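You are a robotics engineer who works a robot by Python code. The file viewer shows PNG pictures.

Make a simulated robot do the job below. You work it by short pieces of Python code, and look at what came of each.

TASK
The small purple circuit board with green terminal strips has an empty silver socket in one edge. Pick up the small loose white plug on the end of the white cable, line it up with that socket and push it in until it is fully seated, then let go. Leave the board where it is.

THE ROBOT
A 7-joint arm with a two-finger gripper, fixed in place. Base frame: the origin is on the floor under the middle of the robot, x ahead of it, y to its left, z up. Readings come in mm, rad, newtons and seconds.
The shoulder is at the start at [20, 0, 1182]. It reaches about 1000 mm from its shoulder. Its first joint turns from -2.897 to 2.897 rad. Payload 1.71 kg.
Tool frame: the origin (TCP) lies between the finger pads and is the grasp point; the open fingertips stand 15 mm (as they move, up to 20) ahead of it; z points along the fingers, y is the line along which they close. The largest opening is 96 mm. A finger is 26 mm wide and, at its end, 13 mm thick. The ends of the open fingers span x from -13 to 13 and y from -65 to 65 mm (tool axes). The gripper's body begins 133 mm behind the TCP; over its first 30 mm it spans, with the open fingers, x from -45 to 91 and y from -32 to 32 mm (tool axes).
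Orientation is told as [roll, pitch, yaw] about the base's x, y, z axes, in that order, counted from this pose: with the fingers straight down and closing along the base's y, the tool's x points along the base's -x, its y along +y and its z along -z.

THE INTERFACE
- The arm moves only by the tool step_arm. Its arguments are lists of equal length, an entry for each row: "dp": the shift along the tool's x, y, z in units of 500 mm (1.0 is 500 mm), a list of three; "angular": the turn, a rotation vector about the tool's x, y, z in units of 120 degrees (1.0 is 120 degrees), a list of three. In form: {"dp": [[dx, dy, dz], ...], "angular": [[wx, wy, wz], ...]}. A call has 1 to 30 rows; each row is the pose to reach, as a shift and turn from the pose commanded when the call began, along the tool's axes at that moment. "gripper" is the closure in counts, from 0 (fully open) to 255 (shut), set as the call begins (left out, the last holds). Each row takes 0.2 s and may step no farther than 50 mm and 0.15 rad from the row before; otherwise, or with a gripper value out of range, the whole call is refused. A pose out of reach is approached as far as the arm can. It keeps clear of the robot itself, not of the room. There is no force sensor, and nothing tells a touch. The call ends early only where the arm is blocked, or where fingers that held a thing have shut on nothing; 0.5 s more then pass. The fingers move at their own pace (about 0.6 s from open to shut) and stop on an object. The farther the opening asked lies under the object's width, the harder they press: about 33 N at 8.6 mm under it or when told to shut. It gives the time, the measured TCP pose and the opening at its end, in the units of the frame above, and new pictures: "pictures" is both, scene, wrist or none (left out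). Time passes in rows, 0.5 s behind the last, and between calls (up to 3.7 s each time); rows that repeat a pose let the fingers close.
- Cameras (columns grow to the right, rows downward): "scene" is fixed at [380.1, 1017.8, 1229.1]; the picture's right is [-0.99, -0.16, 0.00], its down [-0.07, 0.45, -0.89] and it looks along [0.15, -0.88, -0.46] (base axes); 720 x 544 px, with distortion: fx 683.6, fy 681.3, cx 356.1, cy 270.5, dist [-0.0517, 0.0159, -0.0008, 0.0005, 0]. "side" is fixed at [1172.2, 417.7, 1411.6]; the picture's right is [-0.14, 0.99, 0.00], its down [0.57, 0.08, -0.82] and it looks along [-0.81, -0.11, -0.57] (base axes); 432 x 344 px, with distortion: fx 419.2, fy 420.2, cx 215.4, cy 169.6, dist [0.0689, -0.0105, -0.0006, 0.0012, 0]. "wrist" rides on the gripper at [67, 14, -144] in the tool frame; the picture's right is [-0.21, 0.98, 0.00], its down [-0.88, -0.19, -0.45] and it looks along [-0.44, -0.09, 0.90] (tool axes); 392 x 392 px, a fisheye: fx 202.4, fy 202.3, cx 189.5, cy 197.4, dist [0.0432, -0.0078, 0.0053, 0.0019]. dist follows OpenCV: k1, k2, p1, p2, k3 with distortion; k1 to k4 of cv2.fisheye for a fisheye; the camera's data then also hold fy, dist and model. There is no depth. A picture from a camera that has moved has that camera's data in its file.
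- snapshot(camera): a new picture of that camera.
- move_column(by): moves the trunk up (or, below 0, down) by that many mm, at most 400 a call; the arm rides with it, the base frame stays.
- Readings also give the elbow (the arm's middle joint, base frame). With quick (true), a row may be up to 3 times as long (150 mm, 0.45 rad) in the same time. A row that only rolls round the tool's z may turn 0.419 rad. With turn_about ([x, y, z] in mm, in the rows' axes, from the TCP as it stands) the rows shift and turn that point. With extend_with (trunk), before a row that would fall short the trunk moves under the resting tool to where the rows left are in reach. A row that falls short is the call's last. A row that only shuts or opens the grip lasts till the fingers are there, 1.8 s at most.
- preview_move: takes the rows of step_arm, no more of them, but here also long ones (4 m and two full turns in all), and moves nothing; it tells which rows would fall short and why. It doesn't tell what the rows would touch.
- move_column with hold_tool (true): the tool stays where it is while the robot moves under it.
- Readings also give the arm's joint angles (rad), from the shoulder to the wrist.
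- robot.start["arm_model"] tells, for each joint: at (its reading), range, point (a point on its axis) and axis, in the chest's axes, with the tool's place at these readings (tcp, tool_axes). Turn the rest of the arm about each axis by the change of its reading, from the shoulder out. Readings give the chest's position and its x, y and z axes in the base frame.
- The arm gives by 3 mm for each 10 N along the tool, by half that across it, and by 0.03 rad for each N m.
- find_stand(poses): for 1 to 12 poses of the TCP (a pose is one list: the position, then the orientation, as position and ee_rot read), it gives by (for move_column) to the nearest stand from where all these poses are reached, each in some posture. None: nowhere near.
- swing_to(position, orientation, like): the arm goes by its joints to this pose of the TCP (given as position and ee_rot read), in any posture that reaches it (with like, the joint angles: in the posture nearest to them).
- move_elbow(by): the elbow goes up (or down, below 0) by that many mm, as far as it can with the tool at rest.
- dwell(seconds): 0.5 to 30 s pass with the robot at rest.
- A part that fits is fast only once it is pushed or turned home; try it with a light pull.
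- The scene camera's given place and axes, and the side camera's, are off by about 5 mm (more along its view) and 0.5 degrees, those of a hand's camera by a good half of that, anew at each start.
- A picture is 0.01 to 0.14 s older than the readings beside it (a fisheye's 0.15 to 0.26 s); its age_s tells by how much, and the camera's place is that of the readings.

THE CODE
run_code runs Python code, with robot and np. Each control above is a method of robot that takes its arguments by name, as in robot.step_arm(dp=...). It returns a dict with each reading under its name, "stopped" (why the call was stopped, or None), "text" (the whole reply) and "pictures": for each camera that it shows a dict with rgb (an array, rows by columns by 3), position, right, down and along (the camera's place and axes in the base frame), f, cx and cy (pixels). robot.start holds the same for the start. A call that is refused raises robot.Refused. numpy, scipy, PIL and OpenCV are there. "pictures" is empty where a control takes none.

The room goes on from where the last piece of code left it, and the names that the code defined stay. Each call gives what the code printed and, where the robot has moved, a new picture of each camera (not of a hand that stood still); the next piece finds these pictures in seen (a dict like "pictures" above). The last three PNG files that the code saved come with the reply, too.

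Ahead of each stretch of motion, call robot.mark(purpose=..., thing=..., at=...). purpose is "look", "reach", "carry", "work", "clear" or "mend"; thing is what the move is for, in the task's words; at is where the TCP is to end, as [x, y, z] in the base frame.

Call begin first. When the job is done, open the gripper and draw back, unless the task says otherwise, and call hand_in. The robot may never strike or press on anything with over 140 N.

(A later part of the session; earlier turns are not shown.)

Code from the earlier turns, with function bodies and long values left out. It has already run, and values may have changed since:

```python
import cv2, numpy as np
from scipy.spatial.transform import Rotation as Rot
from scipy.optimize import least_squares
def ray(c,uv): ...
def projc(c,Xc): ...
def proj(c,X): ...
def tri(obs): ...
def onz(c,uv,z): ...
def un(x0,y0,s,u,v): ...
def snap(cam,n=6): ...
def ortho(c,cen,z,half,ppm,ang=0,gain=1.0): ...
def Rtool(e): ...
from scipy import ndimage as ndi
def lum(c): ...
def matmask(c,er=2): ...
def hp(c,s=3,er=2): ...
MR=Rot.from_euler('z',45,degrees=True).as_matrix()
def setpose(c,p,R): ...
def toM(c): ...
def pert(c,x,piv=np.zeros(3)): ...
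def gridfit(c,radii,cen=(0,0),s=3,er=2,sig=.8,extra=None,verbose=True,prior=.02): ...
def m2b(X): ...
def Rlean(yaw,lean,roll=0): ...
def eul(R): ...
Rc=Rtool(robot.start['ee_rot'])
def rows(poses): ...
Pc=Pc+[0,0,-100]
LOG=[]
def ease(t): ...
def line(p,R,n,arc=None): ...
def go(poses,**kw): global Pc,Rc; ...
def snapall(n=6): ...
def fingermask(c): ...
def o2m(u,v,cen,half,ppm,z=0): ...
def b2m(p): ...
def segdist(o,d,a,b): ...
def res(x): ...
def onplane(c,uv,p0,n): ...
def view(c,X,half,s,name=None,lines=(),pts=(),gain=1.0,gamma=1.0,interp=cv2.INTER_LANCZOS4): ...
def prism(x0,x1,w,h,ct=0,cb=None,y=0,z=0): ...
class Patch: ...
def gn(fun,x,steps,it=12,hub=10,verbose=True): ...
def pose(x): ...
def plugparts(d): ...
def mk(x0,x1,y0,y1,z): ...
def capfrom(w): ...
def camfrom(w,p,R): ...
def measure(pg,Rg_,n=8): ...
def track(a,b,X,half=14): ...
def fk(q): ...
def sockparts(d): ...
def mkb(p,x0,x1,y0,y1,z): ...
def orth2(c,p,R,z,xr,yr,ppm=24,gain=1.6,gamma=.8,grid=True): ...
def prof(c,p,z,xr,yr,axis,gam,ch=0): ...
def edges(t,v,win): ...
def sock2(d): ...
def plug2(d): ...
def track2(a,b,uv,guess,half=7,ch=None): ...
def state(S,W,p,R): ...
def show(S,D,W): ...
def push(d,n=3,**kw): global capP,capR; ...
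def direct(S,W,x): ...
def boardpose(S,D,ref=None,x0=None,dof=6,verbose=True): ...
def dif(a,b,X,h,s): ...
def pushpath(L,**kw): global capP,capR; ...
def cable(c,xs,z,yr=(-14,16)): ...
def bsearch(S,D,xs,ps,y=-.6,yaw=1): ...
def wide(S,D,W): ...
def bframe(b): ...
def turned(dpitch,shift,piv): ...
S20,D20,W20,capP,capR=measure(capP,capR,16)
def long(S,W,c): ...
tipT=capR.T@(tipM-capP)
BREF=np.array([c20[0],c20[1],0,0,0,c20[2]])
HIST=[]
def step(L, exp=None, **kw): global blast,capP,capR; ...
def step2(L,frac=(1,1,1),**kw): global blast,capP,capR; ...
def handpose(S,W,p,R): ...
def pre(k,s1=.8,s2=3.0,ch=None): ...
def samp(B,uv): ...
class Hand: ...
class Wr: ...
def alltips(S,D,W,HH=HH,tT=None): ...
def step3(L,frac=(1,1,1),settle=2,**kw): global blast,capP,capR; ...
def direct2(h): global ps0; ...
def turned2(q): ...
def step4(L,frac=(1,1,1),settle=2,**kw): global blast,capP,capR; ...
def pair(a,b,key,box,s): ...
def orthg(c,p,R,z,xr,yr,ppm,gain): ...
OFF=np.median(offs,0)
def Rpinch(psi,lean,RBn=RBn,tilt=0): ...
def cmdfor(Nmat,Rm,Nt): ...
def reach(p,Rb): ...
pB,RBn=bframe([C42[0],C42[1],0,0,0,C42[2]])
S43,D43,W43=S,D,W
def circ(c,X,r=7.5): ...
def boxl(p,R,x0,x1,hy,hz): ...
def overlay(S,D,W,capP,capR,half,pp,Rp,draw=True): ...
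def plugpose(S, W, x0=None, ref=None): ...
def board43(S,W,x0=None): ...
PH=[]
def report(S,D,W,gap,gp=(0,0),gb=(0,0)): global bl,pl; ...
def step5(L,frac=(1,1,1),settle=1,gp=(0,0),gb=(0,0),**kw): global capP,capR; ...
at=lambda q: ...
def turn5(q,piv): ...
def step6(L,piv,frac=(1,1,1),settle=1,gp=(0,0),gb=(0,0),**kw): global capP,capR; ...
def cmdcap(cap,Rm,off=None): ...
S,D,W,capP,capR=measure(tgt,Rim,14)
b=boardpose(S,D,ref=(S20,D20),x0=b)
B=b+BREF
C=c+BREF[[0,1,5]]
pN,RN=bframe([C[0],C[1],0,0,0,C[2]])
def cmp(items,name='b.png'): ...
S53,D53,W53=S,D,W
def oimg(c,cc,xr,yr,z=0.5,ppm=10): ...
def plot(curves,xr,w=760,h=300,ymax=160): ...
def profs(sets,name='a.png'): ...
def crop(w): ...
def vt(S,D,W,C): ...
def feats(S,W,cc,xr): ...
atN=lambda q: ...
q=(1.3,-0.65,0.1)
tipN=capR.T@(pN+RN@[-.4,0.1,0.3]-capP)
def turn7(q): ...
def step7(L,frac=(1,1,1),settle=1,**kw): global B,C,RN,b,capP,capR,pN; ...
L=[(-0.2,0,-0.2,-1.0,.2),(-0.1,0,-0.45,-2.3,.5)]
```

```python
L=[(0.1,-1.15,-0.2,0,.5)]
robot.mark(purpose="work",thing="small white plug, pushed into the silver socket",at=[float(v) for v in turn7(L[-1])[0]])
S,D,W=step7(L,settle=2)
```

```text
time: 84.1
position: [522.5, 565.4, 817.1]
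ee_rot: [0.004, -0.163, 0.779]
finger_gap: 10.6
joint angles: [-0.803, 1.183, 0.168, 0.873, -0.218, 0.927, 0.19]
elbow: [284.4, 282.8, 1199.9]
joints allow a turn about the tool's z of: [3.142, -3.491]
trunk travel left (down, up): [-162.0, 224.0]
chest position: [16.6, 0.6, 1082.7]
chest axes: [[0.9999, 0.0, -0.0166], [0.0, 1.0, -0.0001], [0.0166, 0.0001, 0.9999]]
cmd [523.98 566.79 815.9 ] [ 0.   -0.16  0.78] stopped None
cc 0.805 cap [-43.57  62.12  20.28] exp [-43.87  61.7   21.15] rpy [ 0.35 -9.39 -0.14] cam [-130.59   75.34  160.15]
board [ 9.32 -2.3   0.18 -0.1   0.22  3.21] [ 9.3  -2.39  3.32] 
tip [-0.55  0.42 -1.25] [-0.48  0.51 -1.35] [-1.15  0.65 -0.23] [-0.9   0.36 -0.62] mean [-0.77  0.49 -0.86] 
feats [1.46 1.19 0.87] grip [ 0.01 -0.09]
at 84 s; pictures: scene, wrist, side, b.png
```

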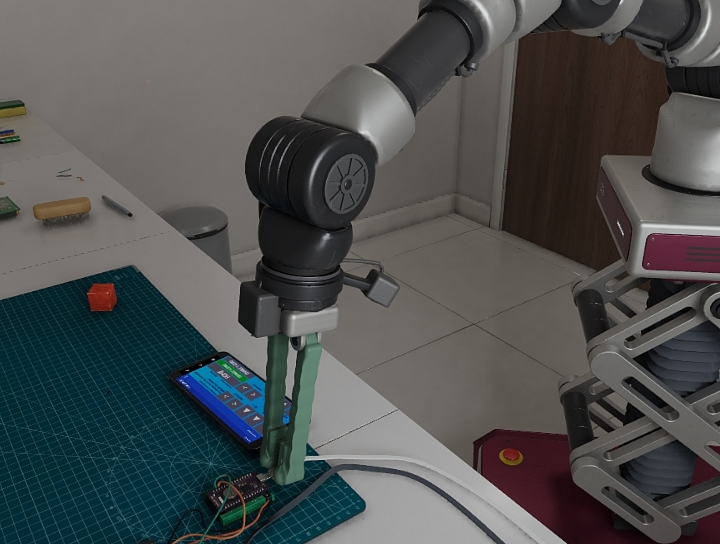

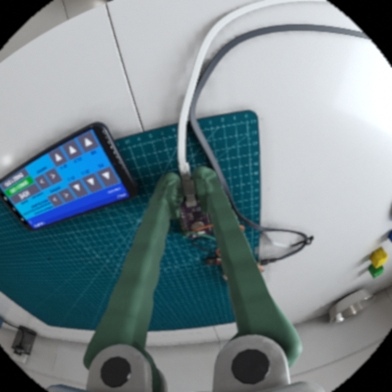

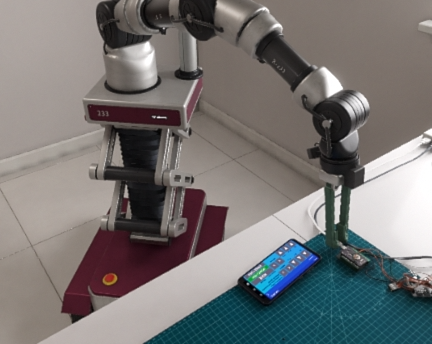

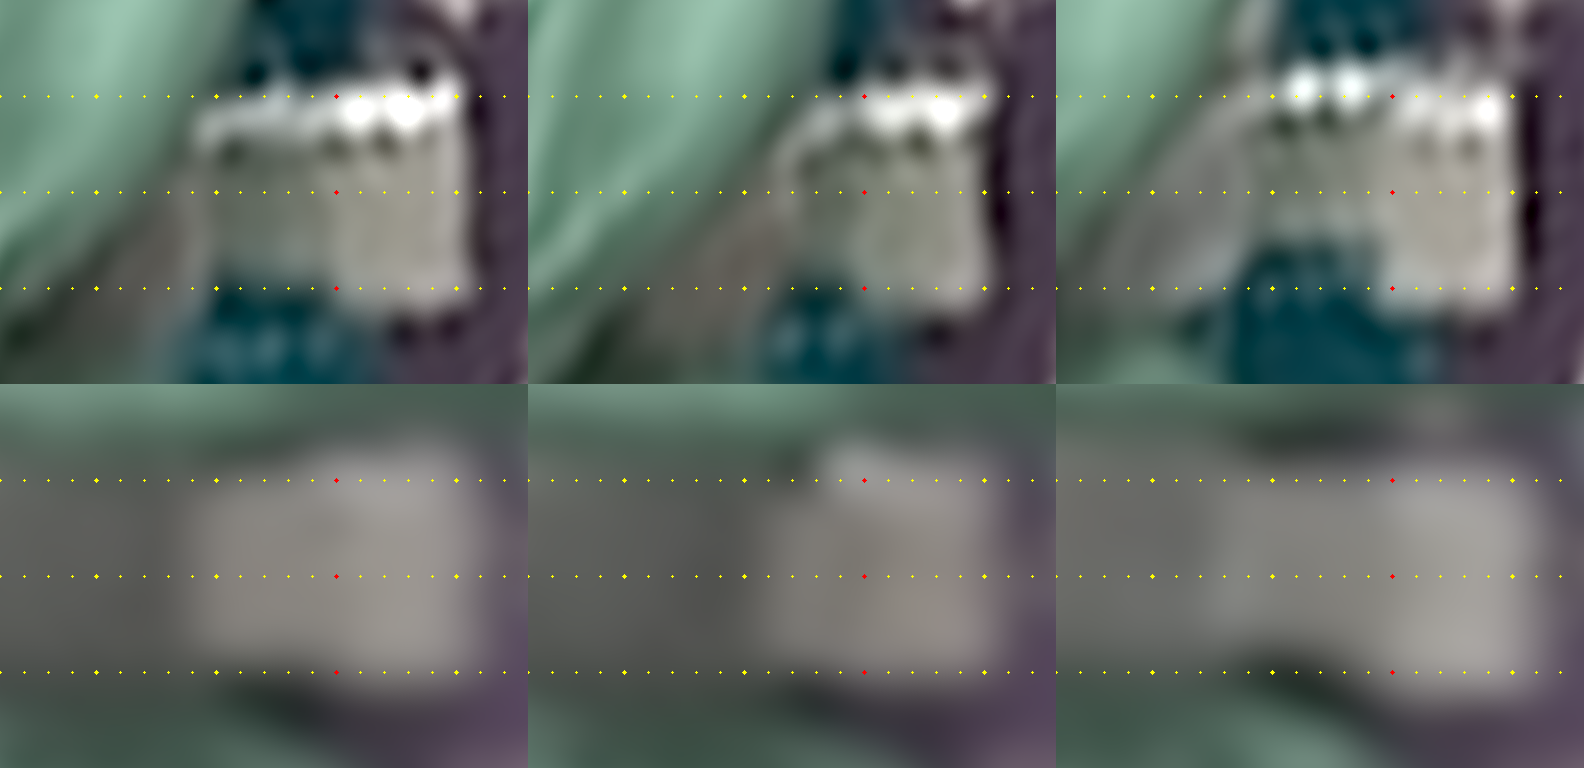

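```python
L=[(0.0,-0.6,0.55)]
robot.mark(purpose="work",thing="small white plug, pushed into the silver socket",at=[float(v) for v in turn7(L[-1])[0]])
S,D,W=step7(L,settle=2)
```

```text
time: 84.8
position: [522.5, 565.9, 817.6]
ee_rot: [0.004, -0.164, 0.779]
finger_gap: 10.6
joint angles: [-0.801, 1.183, 0.168, 0.871, -0.218, 0.927, 0.188]
elbow: [285.3, 285.3, 1198.3]
joints allow a turn about the tool's z of: [3.142, -3.491]
trunk travel left (down, up): [-162.0, 224.0]
chest position: [16.6, 0.6, 1082.7]
chest axes: [[0.9999, 0.0, -0.0167], [0.0, 1.0, -0.0001], [0.0167, 0.0001, 0.9999]]
cmd [524.41 566.37 816.45] [ 0.   -0.16  0.78] stopped None
cc 0.797 cap [-43.23  61.21  21.18] exp [-43.57  61.52  20.83] rpy [ 0.36 -9.43 -0.13] cam [-130.35   74.4   160.99]
board [ 9.64 -2.83  0.21  0.    0.22  3.62] [ 9.6  -2.97  3.75] 
tip [-0.48  0.12 -0.34] [-0.44  0.28 -0.32] [-1.12  0.6   0.39] [-0.87  0.3  -0.07] mean [-0.73  0.32 -0.08] 
feats [0.21 0.58 0.26] grip [ 0.03 -0.08]
at 85 s; pictures: scene, wrist, side, b.png
```

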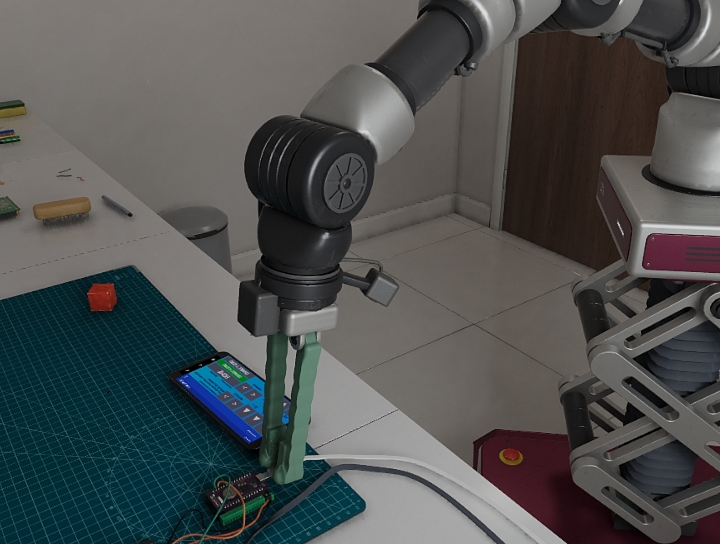

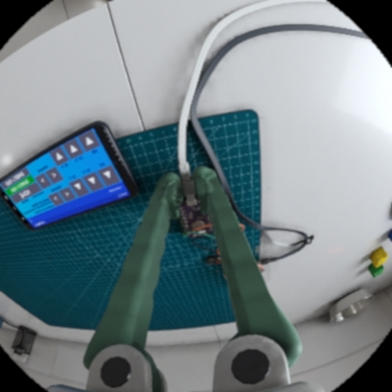

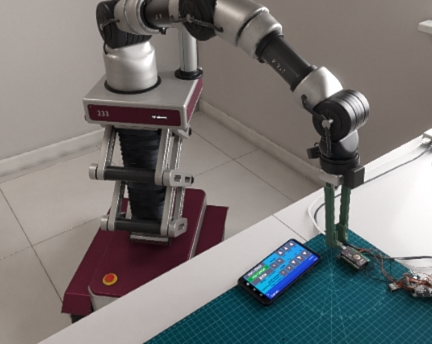

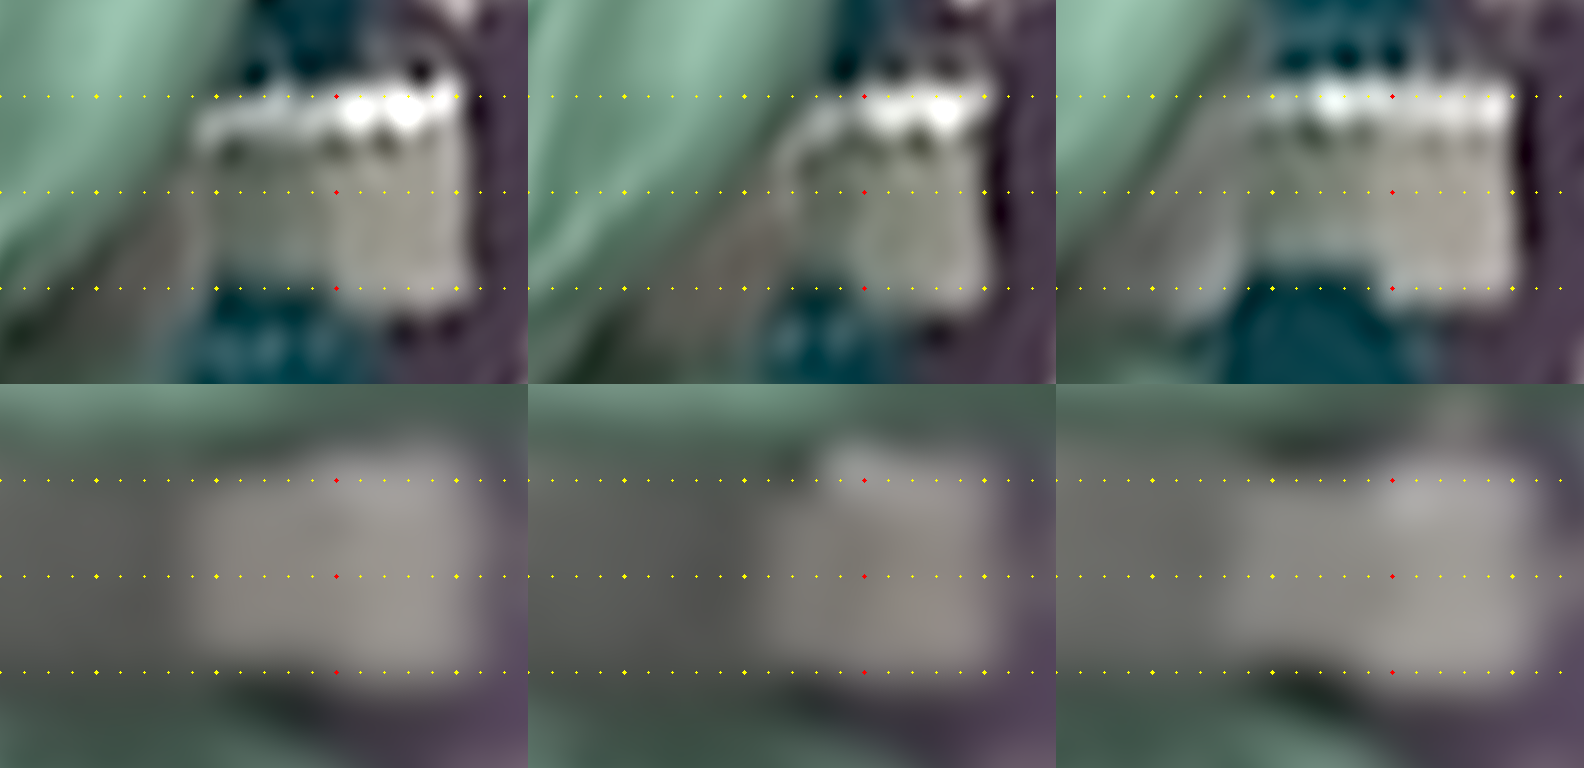

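```python
L=[(0.4,-0.6,0.05),(1.3,-0.7,0.1)]
robot.mark(purpose="work",thing="small white plug, pushed into the silver socket",at=[float(v) for v in turn7(L[-1])[0]])
S,D,W=step7(L,settle=2)
```

```text
time: 86.0
position: [524.6, 566.4, 818.6]
ee_rot: [0.004, -0.164, 0.779]
finger_gap: 10.6
joint angles: [-0.801, 1.189, 0.168, 0.86, -0.218, 0.934, 0.187]
elbow: [283.1, 285.7, 1199.5]
joints allow a turn about the tool's z of: [3.142, -3.316]
trunk travel left (down, up): [-162.0, 224.0]
chest position: [16.7, 0.6, 1082.7]
chest axes: [[0.9999, 0.0, -0.0167], [0.0, 1.0, -0.0001], [0.0167, 0.0001, 0.9999]]
cmd [525.82 566.8  816.55] [ 0.   -0.16  0.78] stopped None
cc 0.793 cap [-42.11  60.89  21.24] exp [-41.93  60.52  21.28] rpy [ 0.34 -9.45 -0.14] cam [-129.27   74.14  161.02]
board [ 8.42 -2.76  0.3  -0.16  0.48  2.54] [ 8.41 -2.97  2.88] 
tip [ 1.84 -0.26 -0.28] [ 1.84 -0.12 -0.24] [ 1.43 -0.09  0.63] [ 1.64 -0.35  0.17] mean [ 1.68 -0.21  0.07] 
feats [-0.53 -0.51 -0.38] grip [-0.02 -0.17]
at 86 s; pictures: scene, wrist, side, b.png
```

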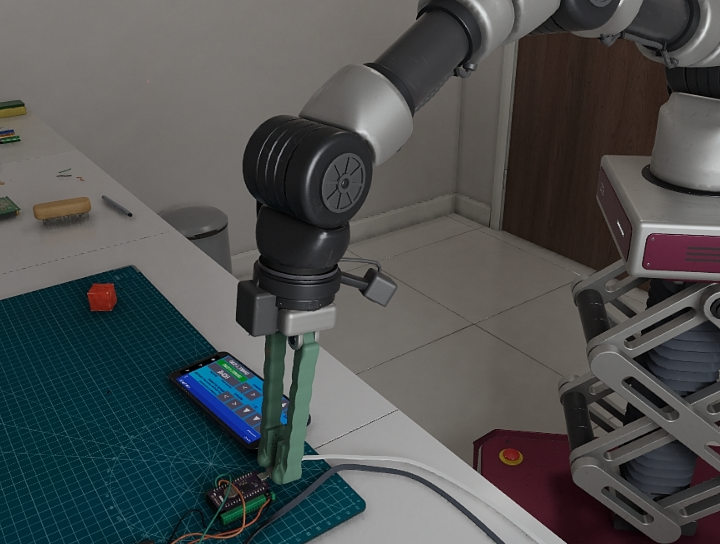

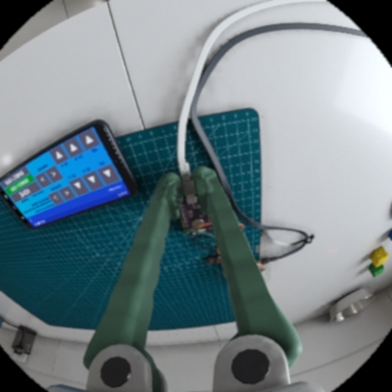

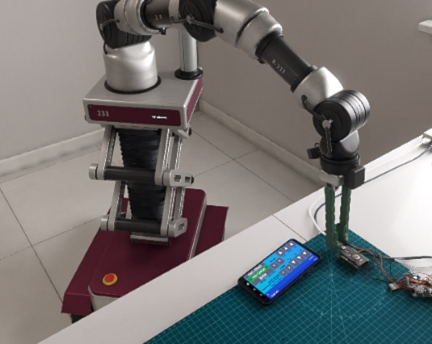

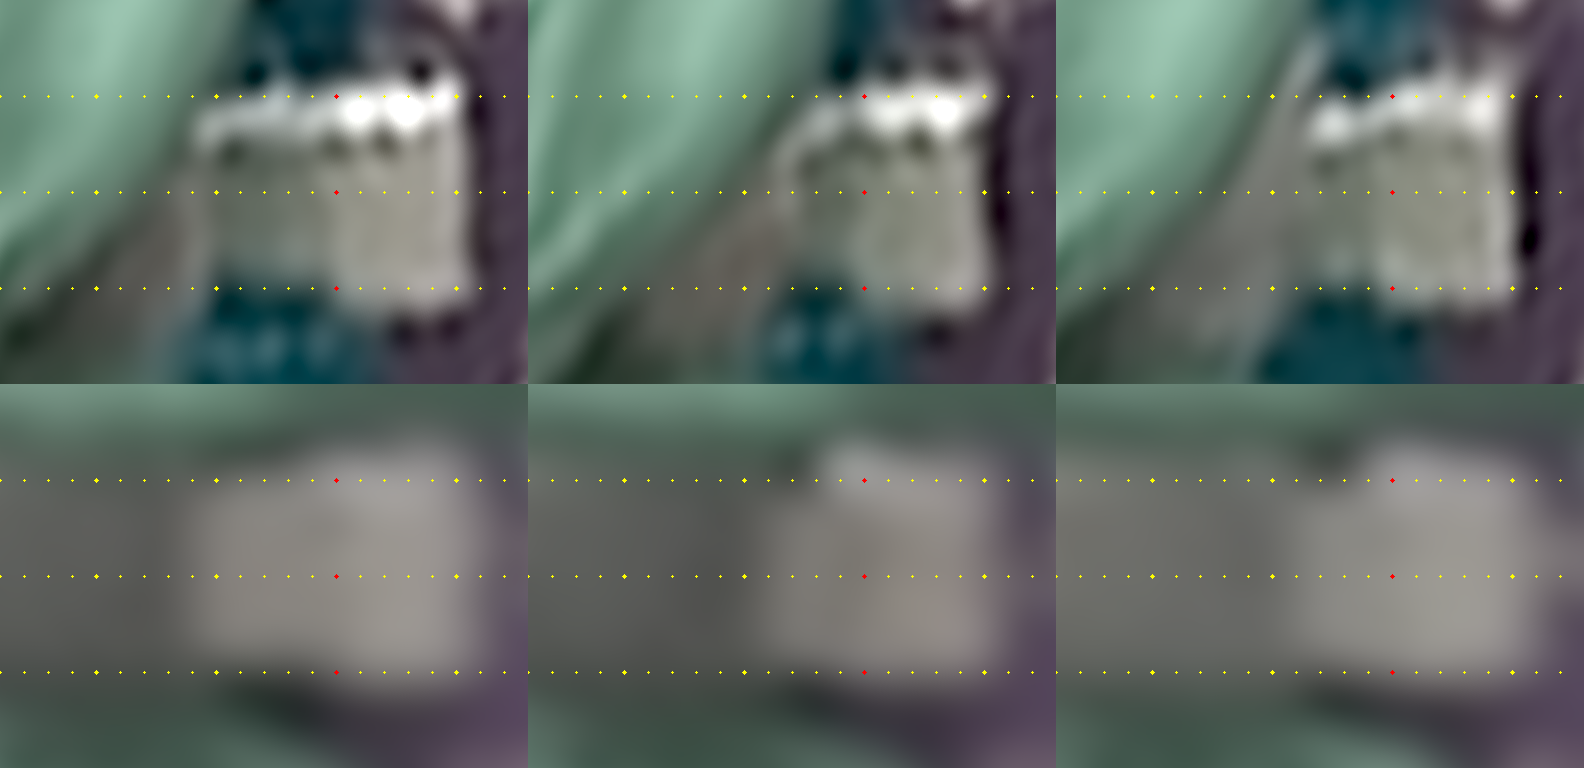

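```python
L=[(0.9,0.3,-0.1),(1.7,0.7,-0.2,0,-.5)]
robot.mark(purpose="work",thing="small white plug, pushed into the silver socket",at=[float(v) for v in turn7(L[-1])[0]])
S,D,W=step7(L,settle=1)
wide(S,D,W)
```

```text
time: 86.8
position: [524.8, 567.9, 819.3]
ee_rot: [0.001, -0.169, 0.77]
finger_gap: 10.6
joint angles: [-0.805, 1.187, 0.162, 0.86, -0.22, 0.929, 0.199]
elbow: [283.0, 285.2, 1197.5]
joints allow a turn about the tool's z of: [3.142, -3.316]
trunk travel left (down, up): [-162.0, 224.0]
chest position: [16.5, 0.6, 1082.7]
chest axes: [[0.9999, 0.0, -0.0165], [0.0, 1.0, -0.0001], [0.0165, 0.0001, 0.9999]]
cmd [526.42 568.63 816.35] [ 0.   -0.16  0.77] stopped None
cc 0.797 cap [-40.64  60.37  21.32] exp [-40.39  61.74  21.04] rpy [ 0.33 -9.47 -0.34] cam [-127.81   73.96  161.07]
board [ 9.22 -3.16  0.71 -0.37  1.12  2.37] [ 9.21 -3.67  3.18] 
tip [ 2.54 -0.12 -0.18] [ 2.62  0.03 -0.33] [2.15 0.49 1.14] [ 2.24 -0.08  0.19] mean [2.39 0.08 0.2 ] 
feats [-0.13 -0.57 -0.22] grip [ 0.02 -0.11]
at 87 s; pictures: scene, wrist, side, b.png, c.png
```

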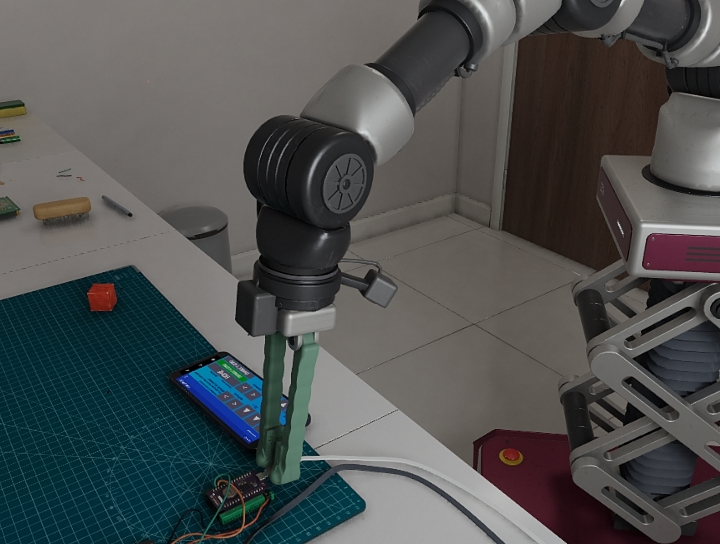

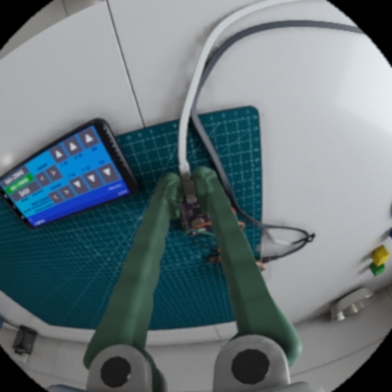

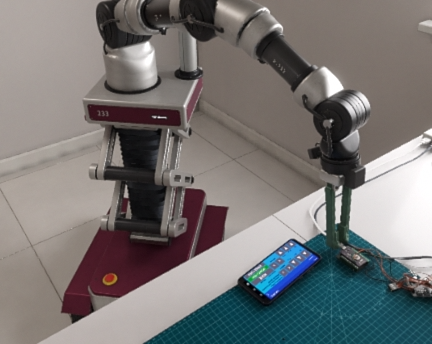

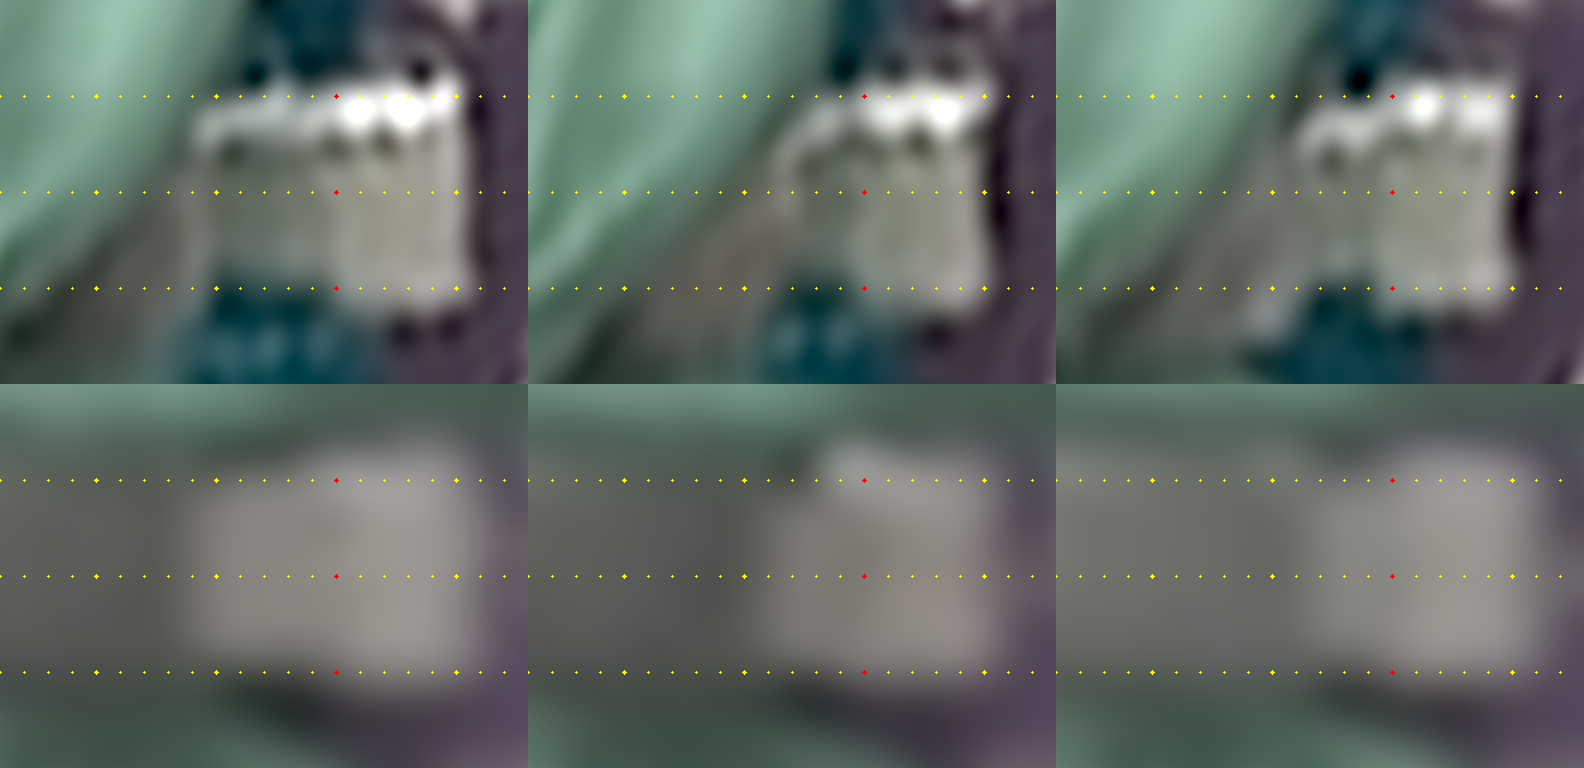

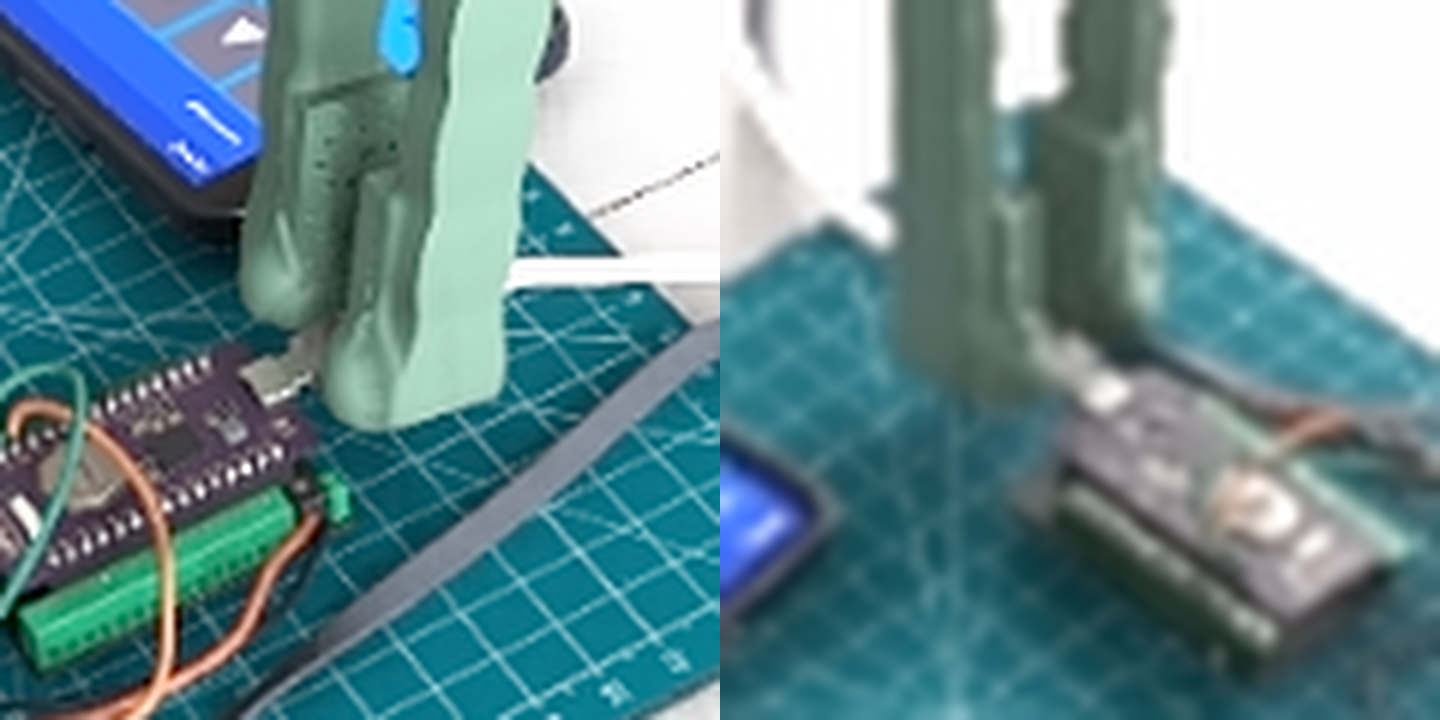

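```python
L=[(-0.8,0.4,0.3),(-2.2,0.9,0.5,0,-.3),(-3.4,1.3,0.3,0,-.6),(-3.6,1.4,-0.6,0,-.6)]
robot.mark(purpose="mend",thing="purple circuit board, eased back toward its place by the plug",at=[float(v) for v in turn7(L[-1])[0]])
b=b+[-2.3,1.3,-.5,0,-.5,-.6]
S,D,W=step7(L,settle=1)
wide(S,D,W)
```

```text
time: 87.8
position: [522.2, 567.4, 819.0]
ee_rot: [0.001, -0.167, 0.761]
finger_gap: 10.6
joint angles: [-0.808, 1.178, 0.159, 0.881, -0.218, 0.916, 0.213]
elbow: [284.6, 282.4, 1201.4]
joints allow a turn about the tool's z of: [3.142, -3.491]
trunk travel left (down, up): [-162.0, 224.0]
chest position: [16.7, 0.7, 1082.7]
chest axes: [[0.9999, 0.0, -0.0167], [0.0, 1.0, -0.0001], [0.0167, 0.0001, 0.9999]]
cmd [522.74 567.25 815.75] [ 0.   -0.16  0.76] stopped None
cc 0.799 cap [-43.33  62.46  21.66] exp [-44.22  61.98  20.72] rpy [ 0.2  -9.68 -1.14] cam [-130.8    77.64  161.06]
board [ 6.31 -1.49  0.27  0.11  0.54  0.44] [ 6.29 -1.67  0.8 ] 
tip [ 2.66 -0.36  0.22] [ 2.71 -0.28  0.12] [ 1.99 -0.07  0.38] [ 2.38 -0.07  0.1 ] mean [ 2.43 -0.19  0.21] 
feats [ 0.17  0.2  -0.18] grip [0.08 0.08]
at 88 s; pictures: scene, wrist, side, b.png, c.png
```

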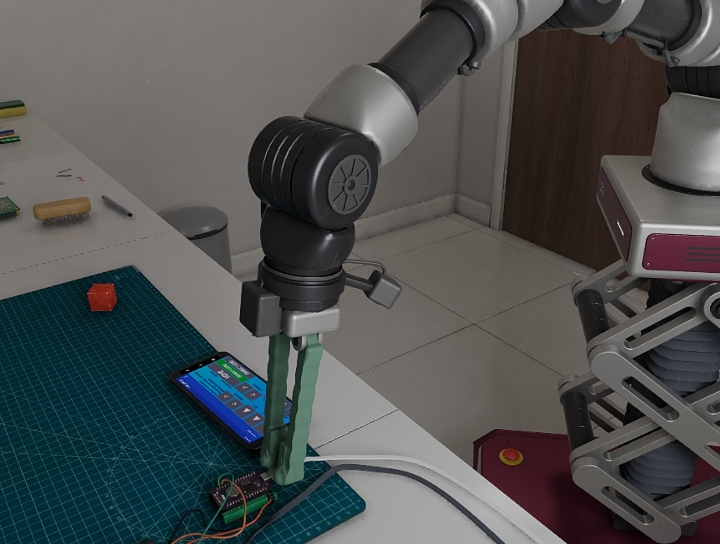

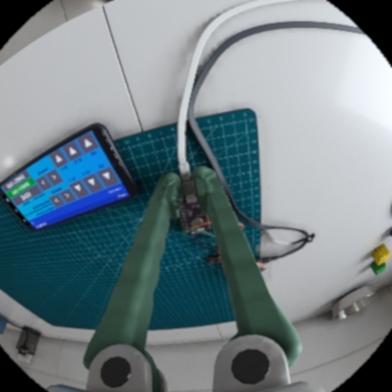

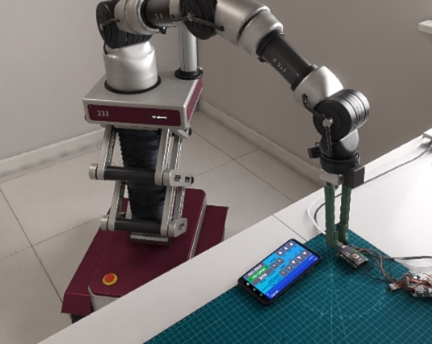

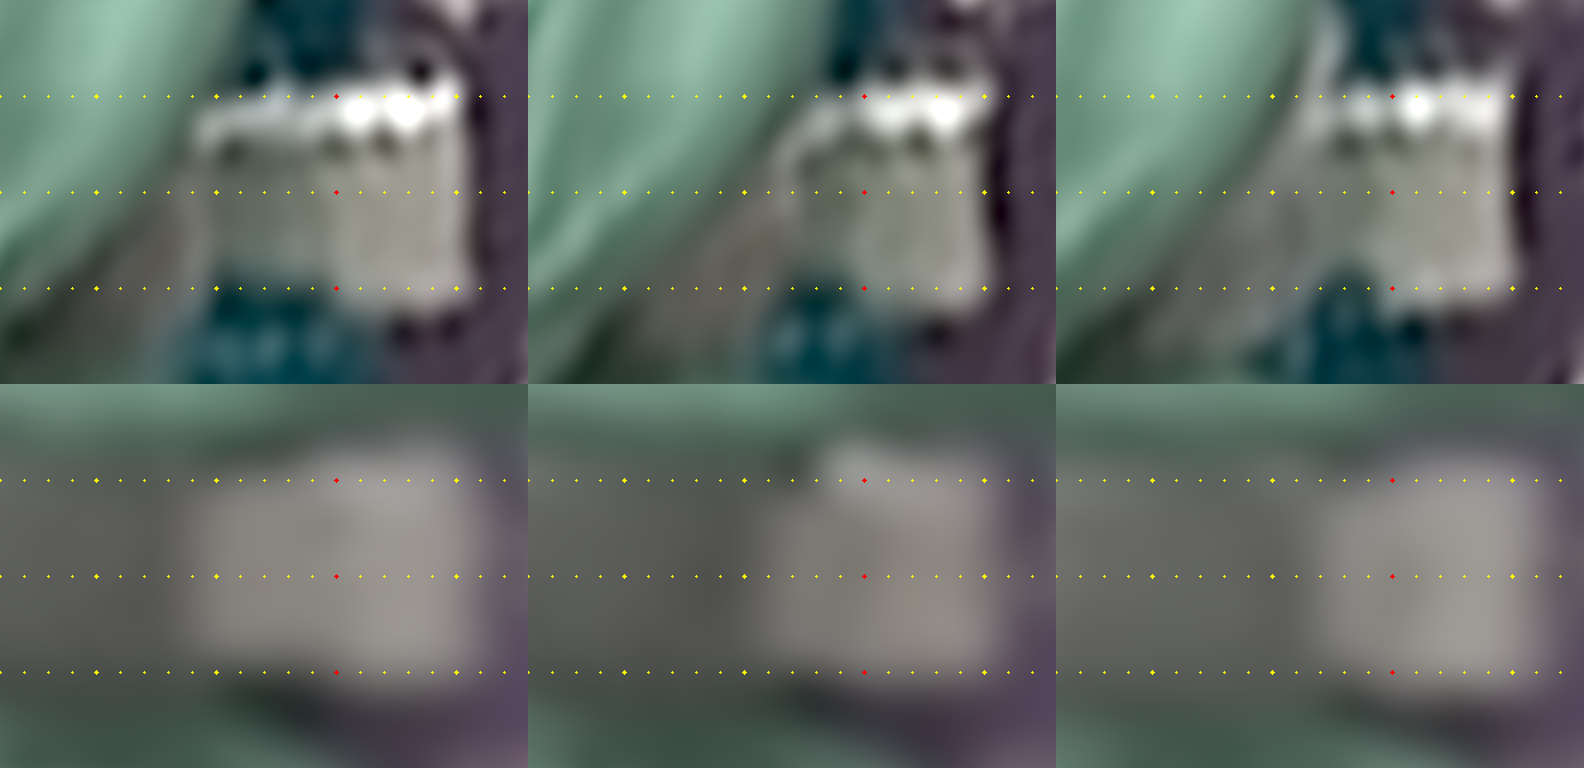

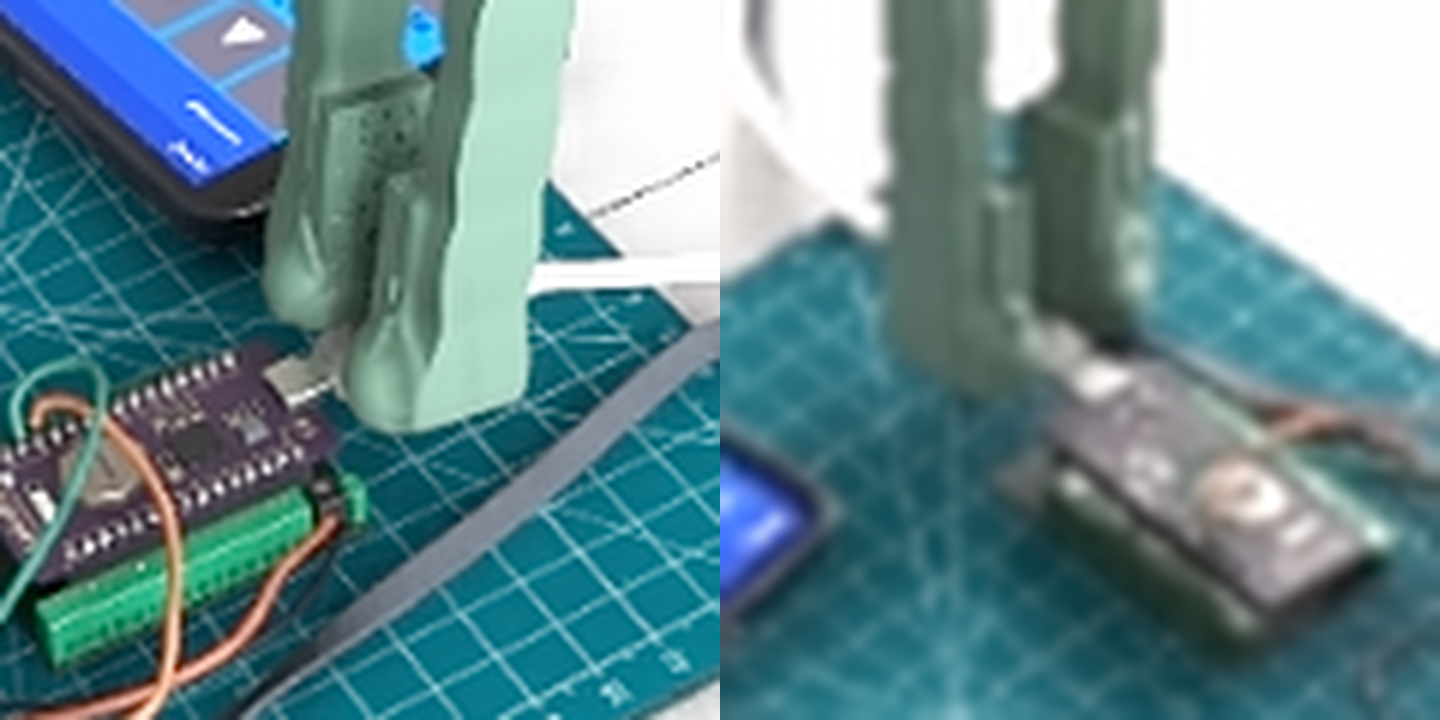

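```python
Rm=Rpinch(31.3,10.2,RN)
p2,R2=cmdfor(pN+RN@[-26.5,-13.3,11]+[1.6,.2,0],Rm,[5.4,-24.1,13])
n=13; rv=Rot.from_matrix(Rc.T@R2).as_rotvec(); ztop=Pc[2]+17
poses=[(Pc.copy(),Rc.copy())]*2+[(Pc+[0,0,4.],Rc.copy()),(Pc+[0,0,11.],Rc.copy())]
for k in range(1,n+1):
    s=ease(k/n); p=Pc+(p2-Pc)*s
    p[2]=Pc[2]+11+6*min(1,k/2)+(p2[2]-ztop)*ease(np.clip((k/n-.65)/.35,0,1)); poses.append((p,Rc@Rot.from_rotvec(rv*s).as_matrix()))
print(p2,max(np.linalg.norm(Rot.from_matrix(a[1].T@b_[1]).as_rotvec()) for a,b_ in zip(poses,poses[1:])))
t=robot.preview_move(**rows(poses))['text']; print(t)
if t.startswith('every'):
    robot.mark(purpose="reach",thing="small white plug and purple circuit board, to press the plug home",at=[float(v) for v in p2])
    r=go(poses+[poses[-1]],gripper=168)
    S,D,W,capP,capR=measure(b2m(Pc)+OFF-[1.6,.2,0]+Rm[:,2]*13,Rm,14)
    bl=np.array([-.2,.4,-.8]); pl=np.array([-.4,.4,0,0,-.8])
    report(S,D,W,r['finger_gap'])
```

```text
[537.   570.02 826.15] 0.12164016719544204
every row is in reach
time: 92.1
position: [534.8, 570.0, 827.7]
ee_rot: [0.181, -0.002, -0.285]
finger_gap: 32.4
joint angles: [-0.812, 1.208, 0.042, 0.775, 0.033, 0.983, 1.093]
elbow: [286.6, 283.1, 1190.0]
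joints allow a turn about the tool's z of: [2.094, -4.363]
trunk travel left (down, up): [-162.0, 224.0]
chest position: [16.8, 0.8, 1082.7]
chest axes: [[0.9999, 0.0, -0.0168], [0.0, 1.0, -0.0002], [0.0168, 0.0002, 0.9999]]
cmd [537.   570.02 826.15] [ 0.18  0.   -0.29] stopped None
cc 0.782 cap [-30.65  55.73  32.13] exp [-31.4   55.83  31.72] rpy [ 10.58  -0.23 -61.3 ] cam [-73.71 104.75 183.96]
near [-25.82 -12.58  11.29] far [14.42 11.3  20.03] 
board S/W [-0.31  0.41 -1.13 -0.28  0.37 -1.06] 
plug [-0.41  0.45  0.09 -0.53 -0.19] deeper by -0.11
at 92 s; pictures: scene, wrist, side, b.png, c.png
```

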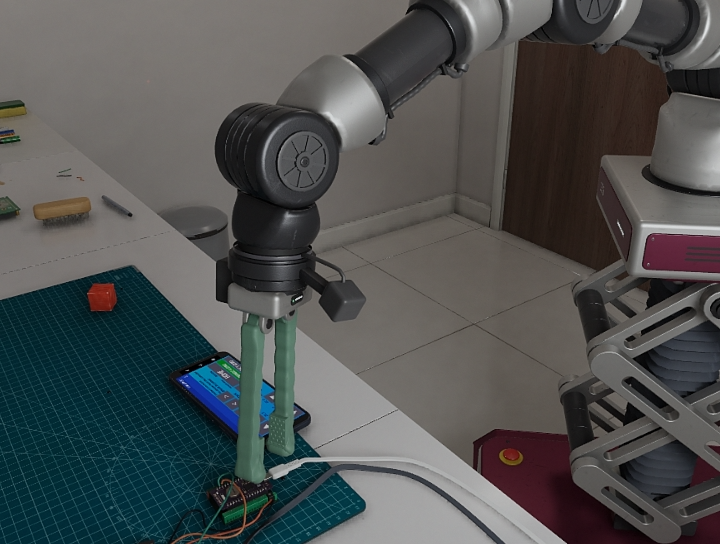

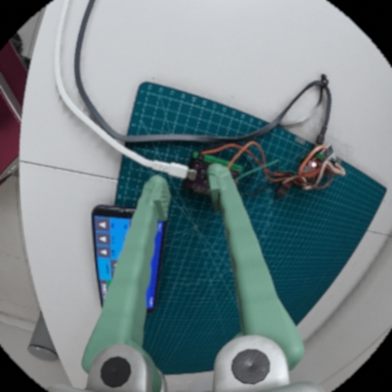

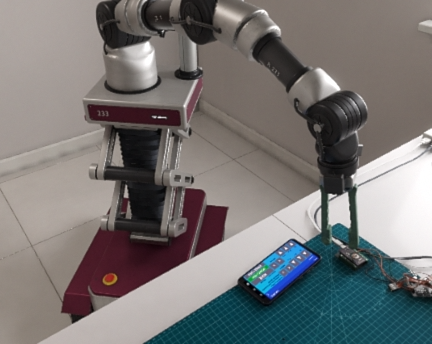

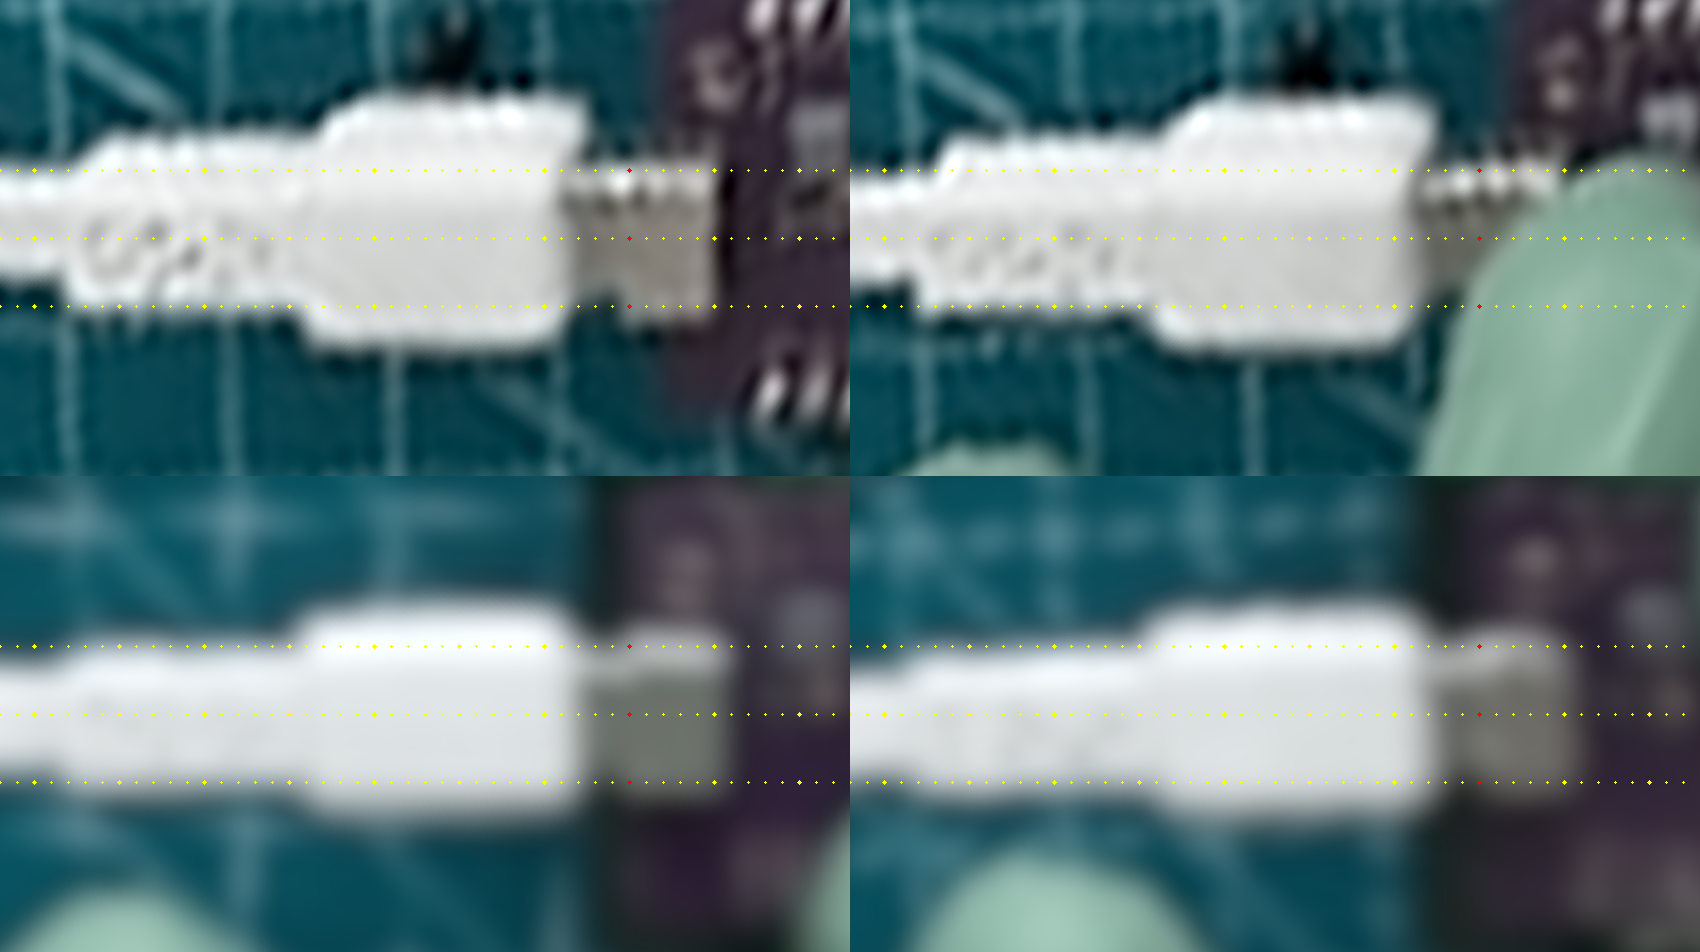

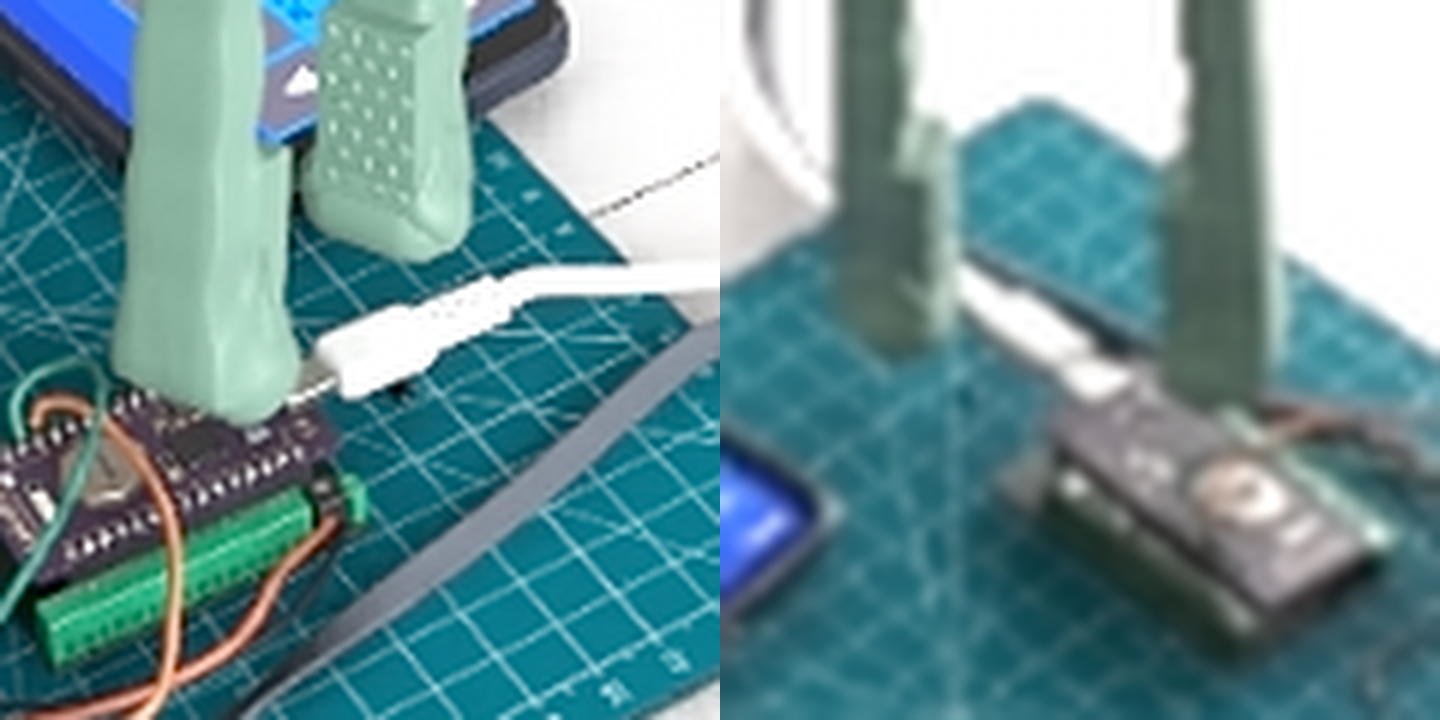

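```python
S63,D63,W63=S,D,W; bl63=bl.copy(); pl63=pl.copy()
def grid(x0,x1,y0,y1,z,s=.6):
    a,b_=np.meshgrid(np.arange(x0,x1,s),np.arange(y0,y1,s)); return np.c_[a.ravel(),b_.ravel(),np.full(a.size,z)]
def board43(S,W,x0=None):
    QS=np.r_[grid(22,52,14,23,-5),grid(36,51,-13,14,-1.2),grid(-1,8,16,23,-5)]
    QW=np.r_[grid(1,22,-14,-6,-1.2),grid(2.5,7.5,-5,6,.5,.4),grid(34,52,14,23,-5),grid(-2,3,13,23,-5)]
    out=[]
    for c,c0,Q,b0 in((S,S43,QS,np.zeros(3)),(W,W63,QW,bl63)):
        def pre(k):
            L=np.log(lum(k)+15); return ndi.spline_filter(cv2.GaussianBlur(L,(0,0),.8)-cv2.GaussianBlur(L,(0,0),2.5))
        def samp(cam,B,x):
            p,R=pose([x[0],x[1],0,0,0,x[2]]); return ndi.map_coordinates(B,proj(cam,pB+(p+Q@R.T)@RBn.T).T[::-1],prefilter=False)
        T=samp(c0,pre(c0),b0); B=pre(c)
        out.append(least_squares(lambda x:samp(c,B,x)-T,np.zeros(3) if x0 is None else x0,loss='cauchy',f_scale=.03).x)
    return np.array(out)
def rel():
    p,R=pose([bl[0],bl[1],0,0,0,bl[2]]); N=R.T@(PH[-1]['N']-p); F=R.T@(PH[-1]['F']-p); d=(F-N)[:2]; d/=np.linalg.norm(d)
    s=(-23.5-N[0])/d[0]; print('N in board',N,'F',F,'travel to shoulder %.2f, y there %.2f (want -10.5)'%(s,N[1]+s*d[1]),'plug yaw rel %.2f'%(pl[4]-bl[2]))
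q=np.array([-1.9,0.7,-10.0])
robot.mark(purpose="reach",thing="small white plug and purple circuit board, to press the plug home",at=at(q))
S,D,W=step5([q*ease(k/4) for k in range(1,5)]); rel()
```

```text
time: 93.3
position: [533.6, 568.9, 818.4]
ee_rot: [0.181, -0.002, -0.285]
finger_gap: 32.4
joint angles: [-0.812, 1.211, 0.042, 0.798, 0.035, 0.958, 1.091]
elbow: [288.1, 283.9, 1191.1]
joints allow a turn about the tool's z of: [2.094, -4.363]
trunk travel left (down, up): [-162.0, 224.0]
chest position: [16.6, 0.6, 1082.7]
chest axes: [[0.9999, 0.0, -0.0167], [0.0, 1.0, -0.0001], [0.0167, 0.0001, 0.9999]]
cmd [535.14 569.24 816.15] [ 0.18  0.   -0.29] stopped None
cc 0.79 cap [-32.81  56.15  22.46] exp [-32.53  56.5   22.13] rpy [ 10.46  -0.2  -61.15] cam [-75.67 105.15 174.36]
near [-27.97 -12.29   1.67] far [12.22 11.7  10.31] 
board S/W [-0.31  0.46 -1.2  -0.35  0.39 -1.61] 
plug [-0.5   0.43  0.05 -0.28 -0.3 ] deeper by -0.16
N in board [-27.32 -13.39   1.67] F [12.27 11.58 10.31] travel to shoulder 4.52, y there -10.98 (want -10.5) plug yaw rel 1.11
at 93 s; pictures: scene, wrist, side, b.png, c.png
```

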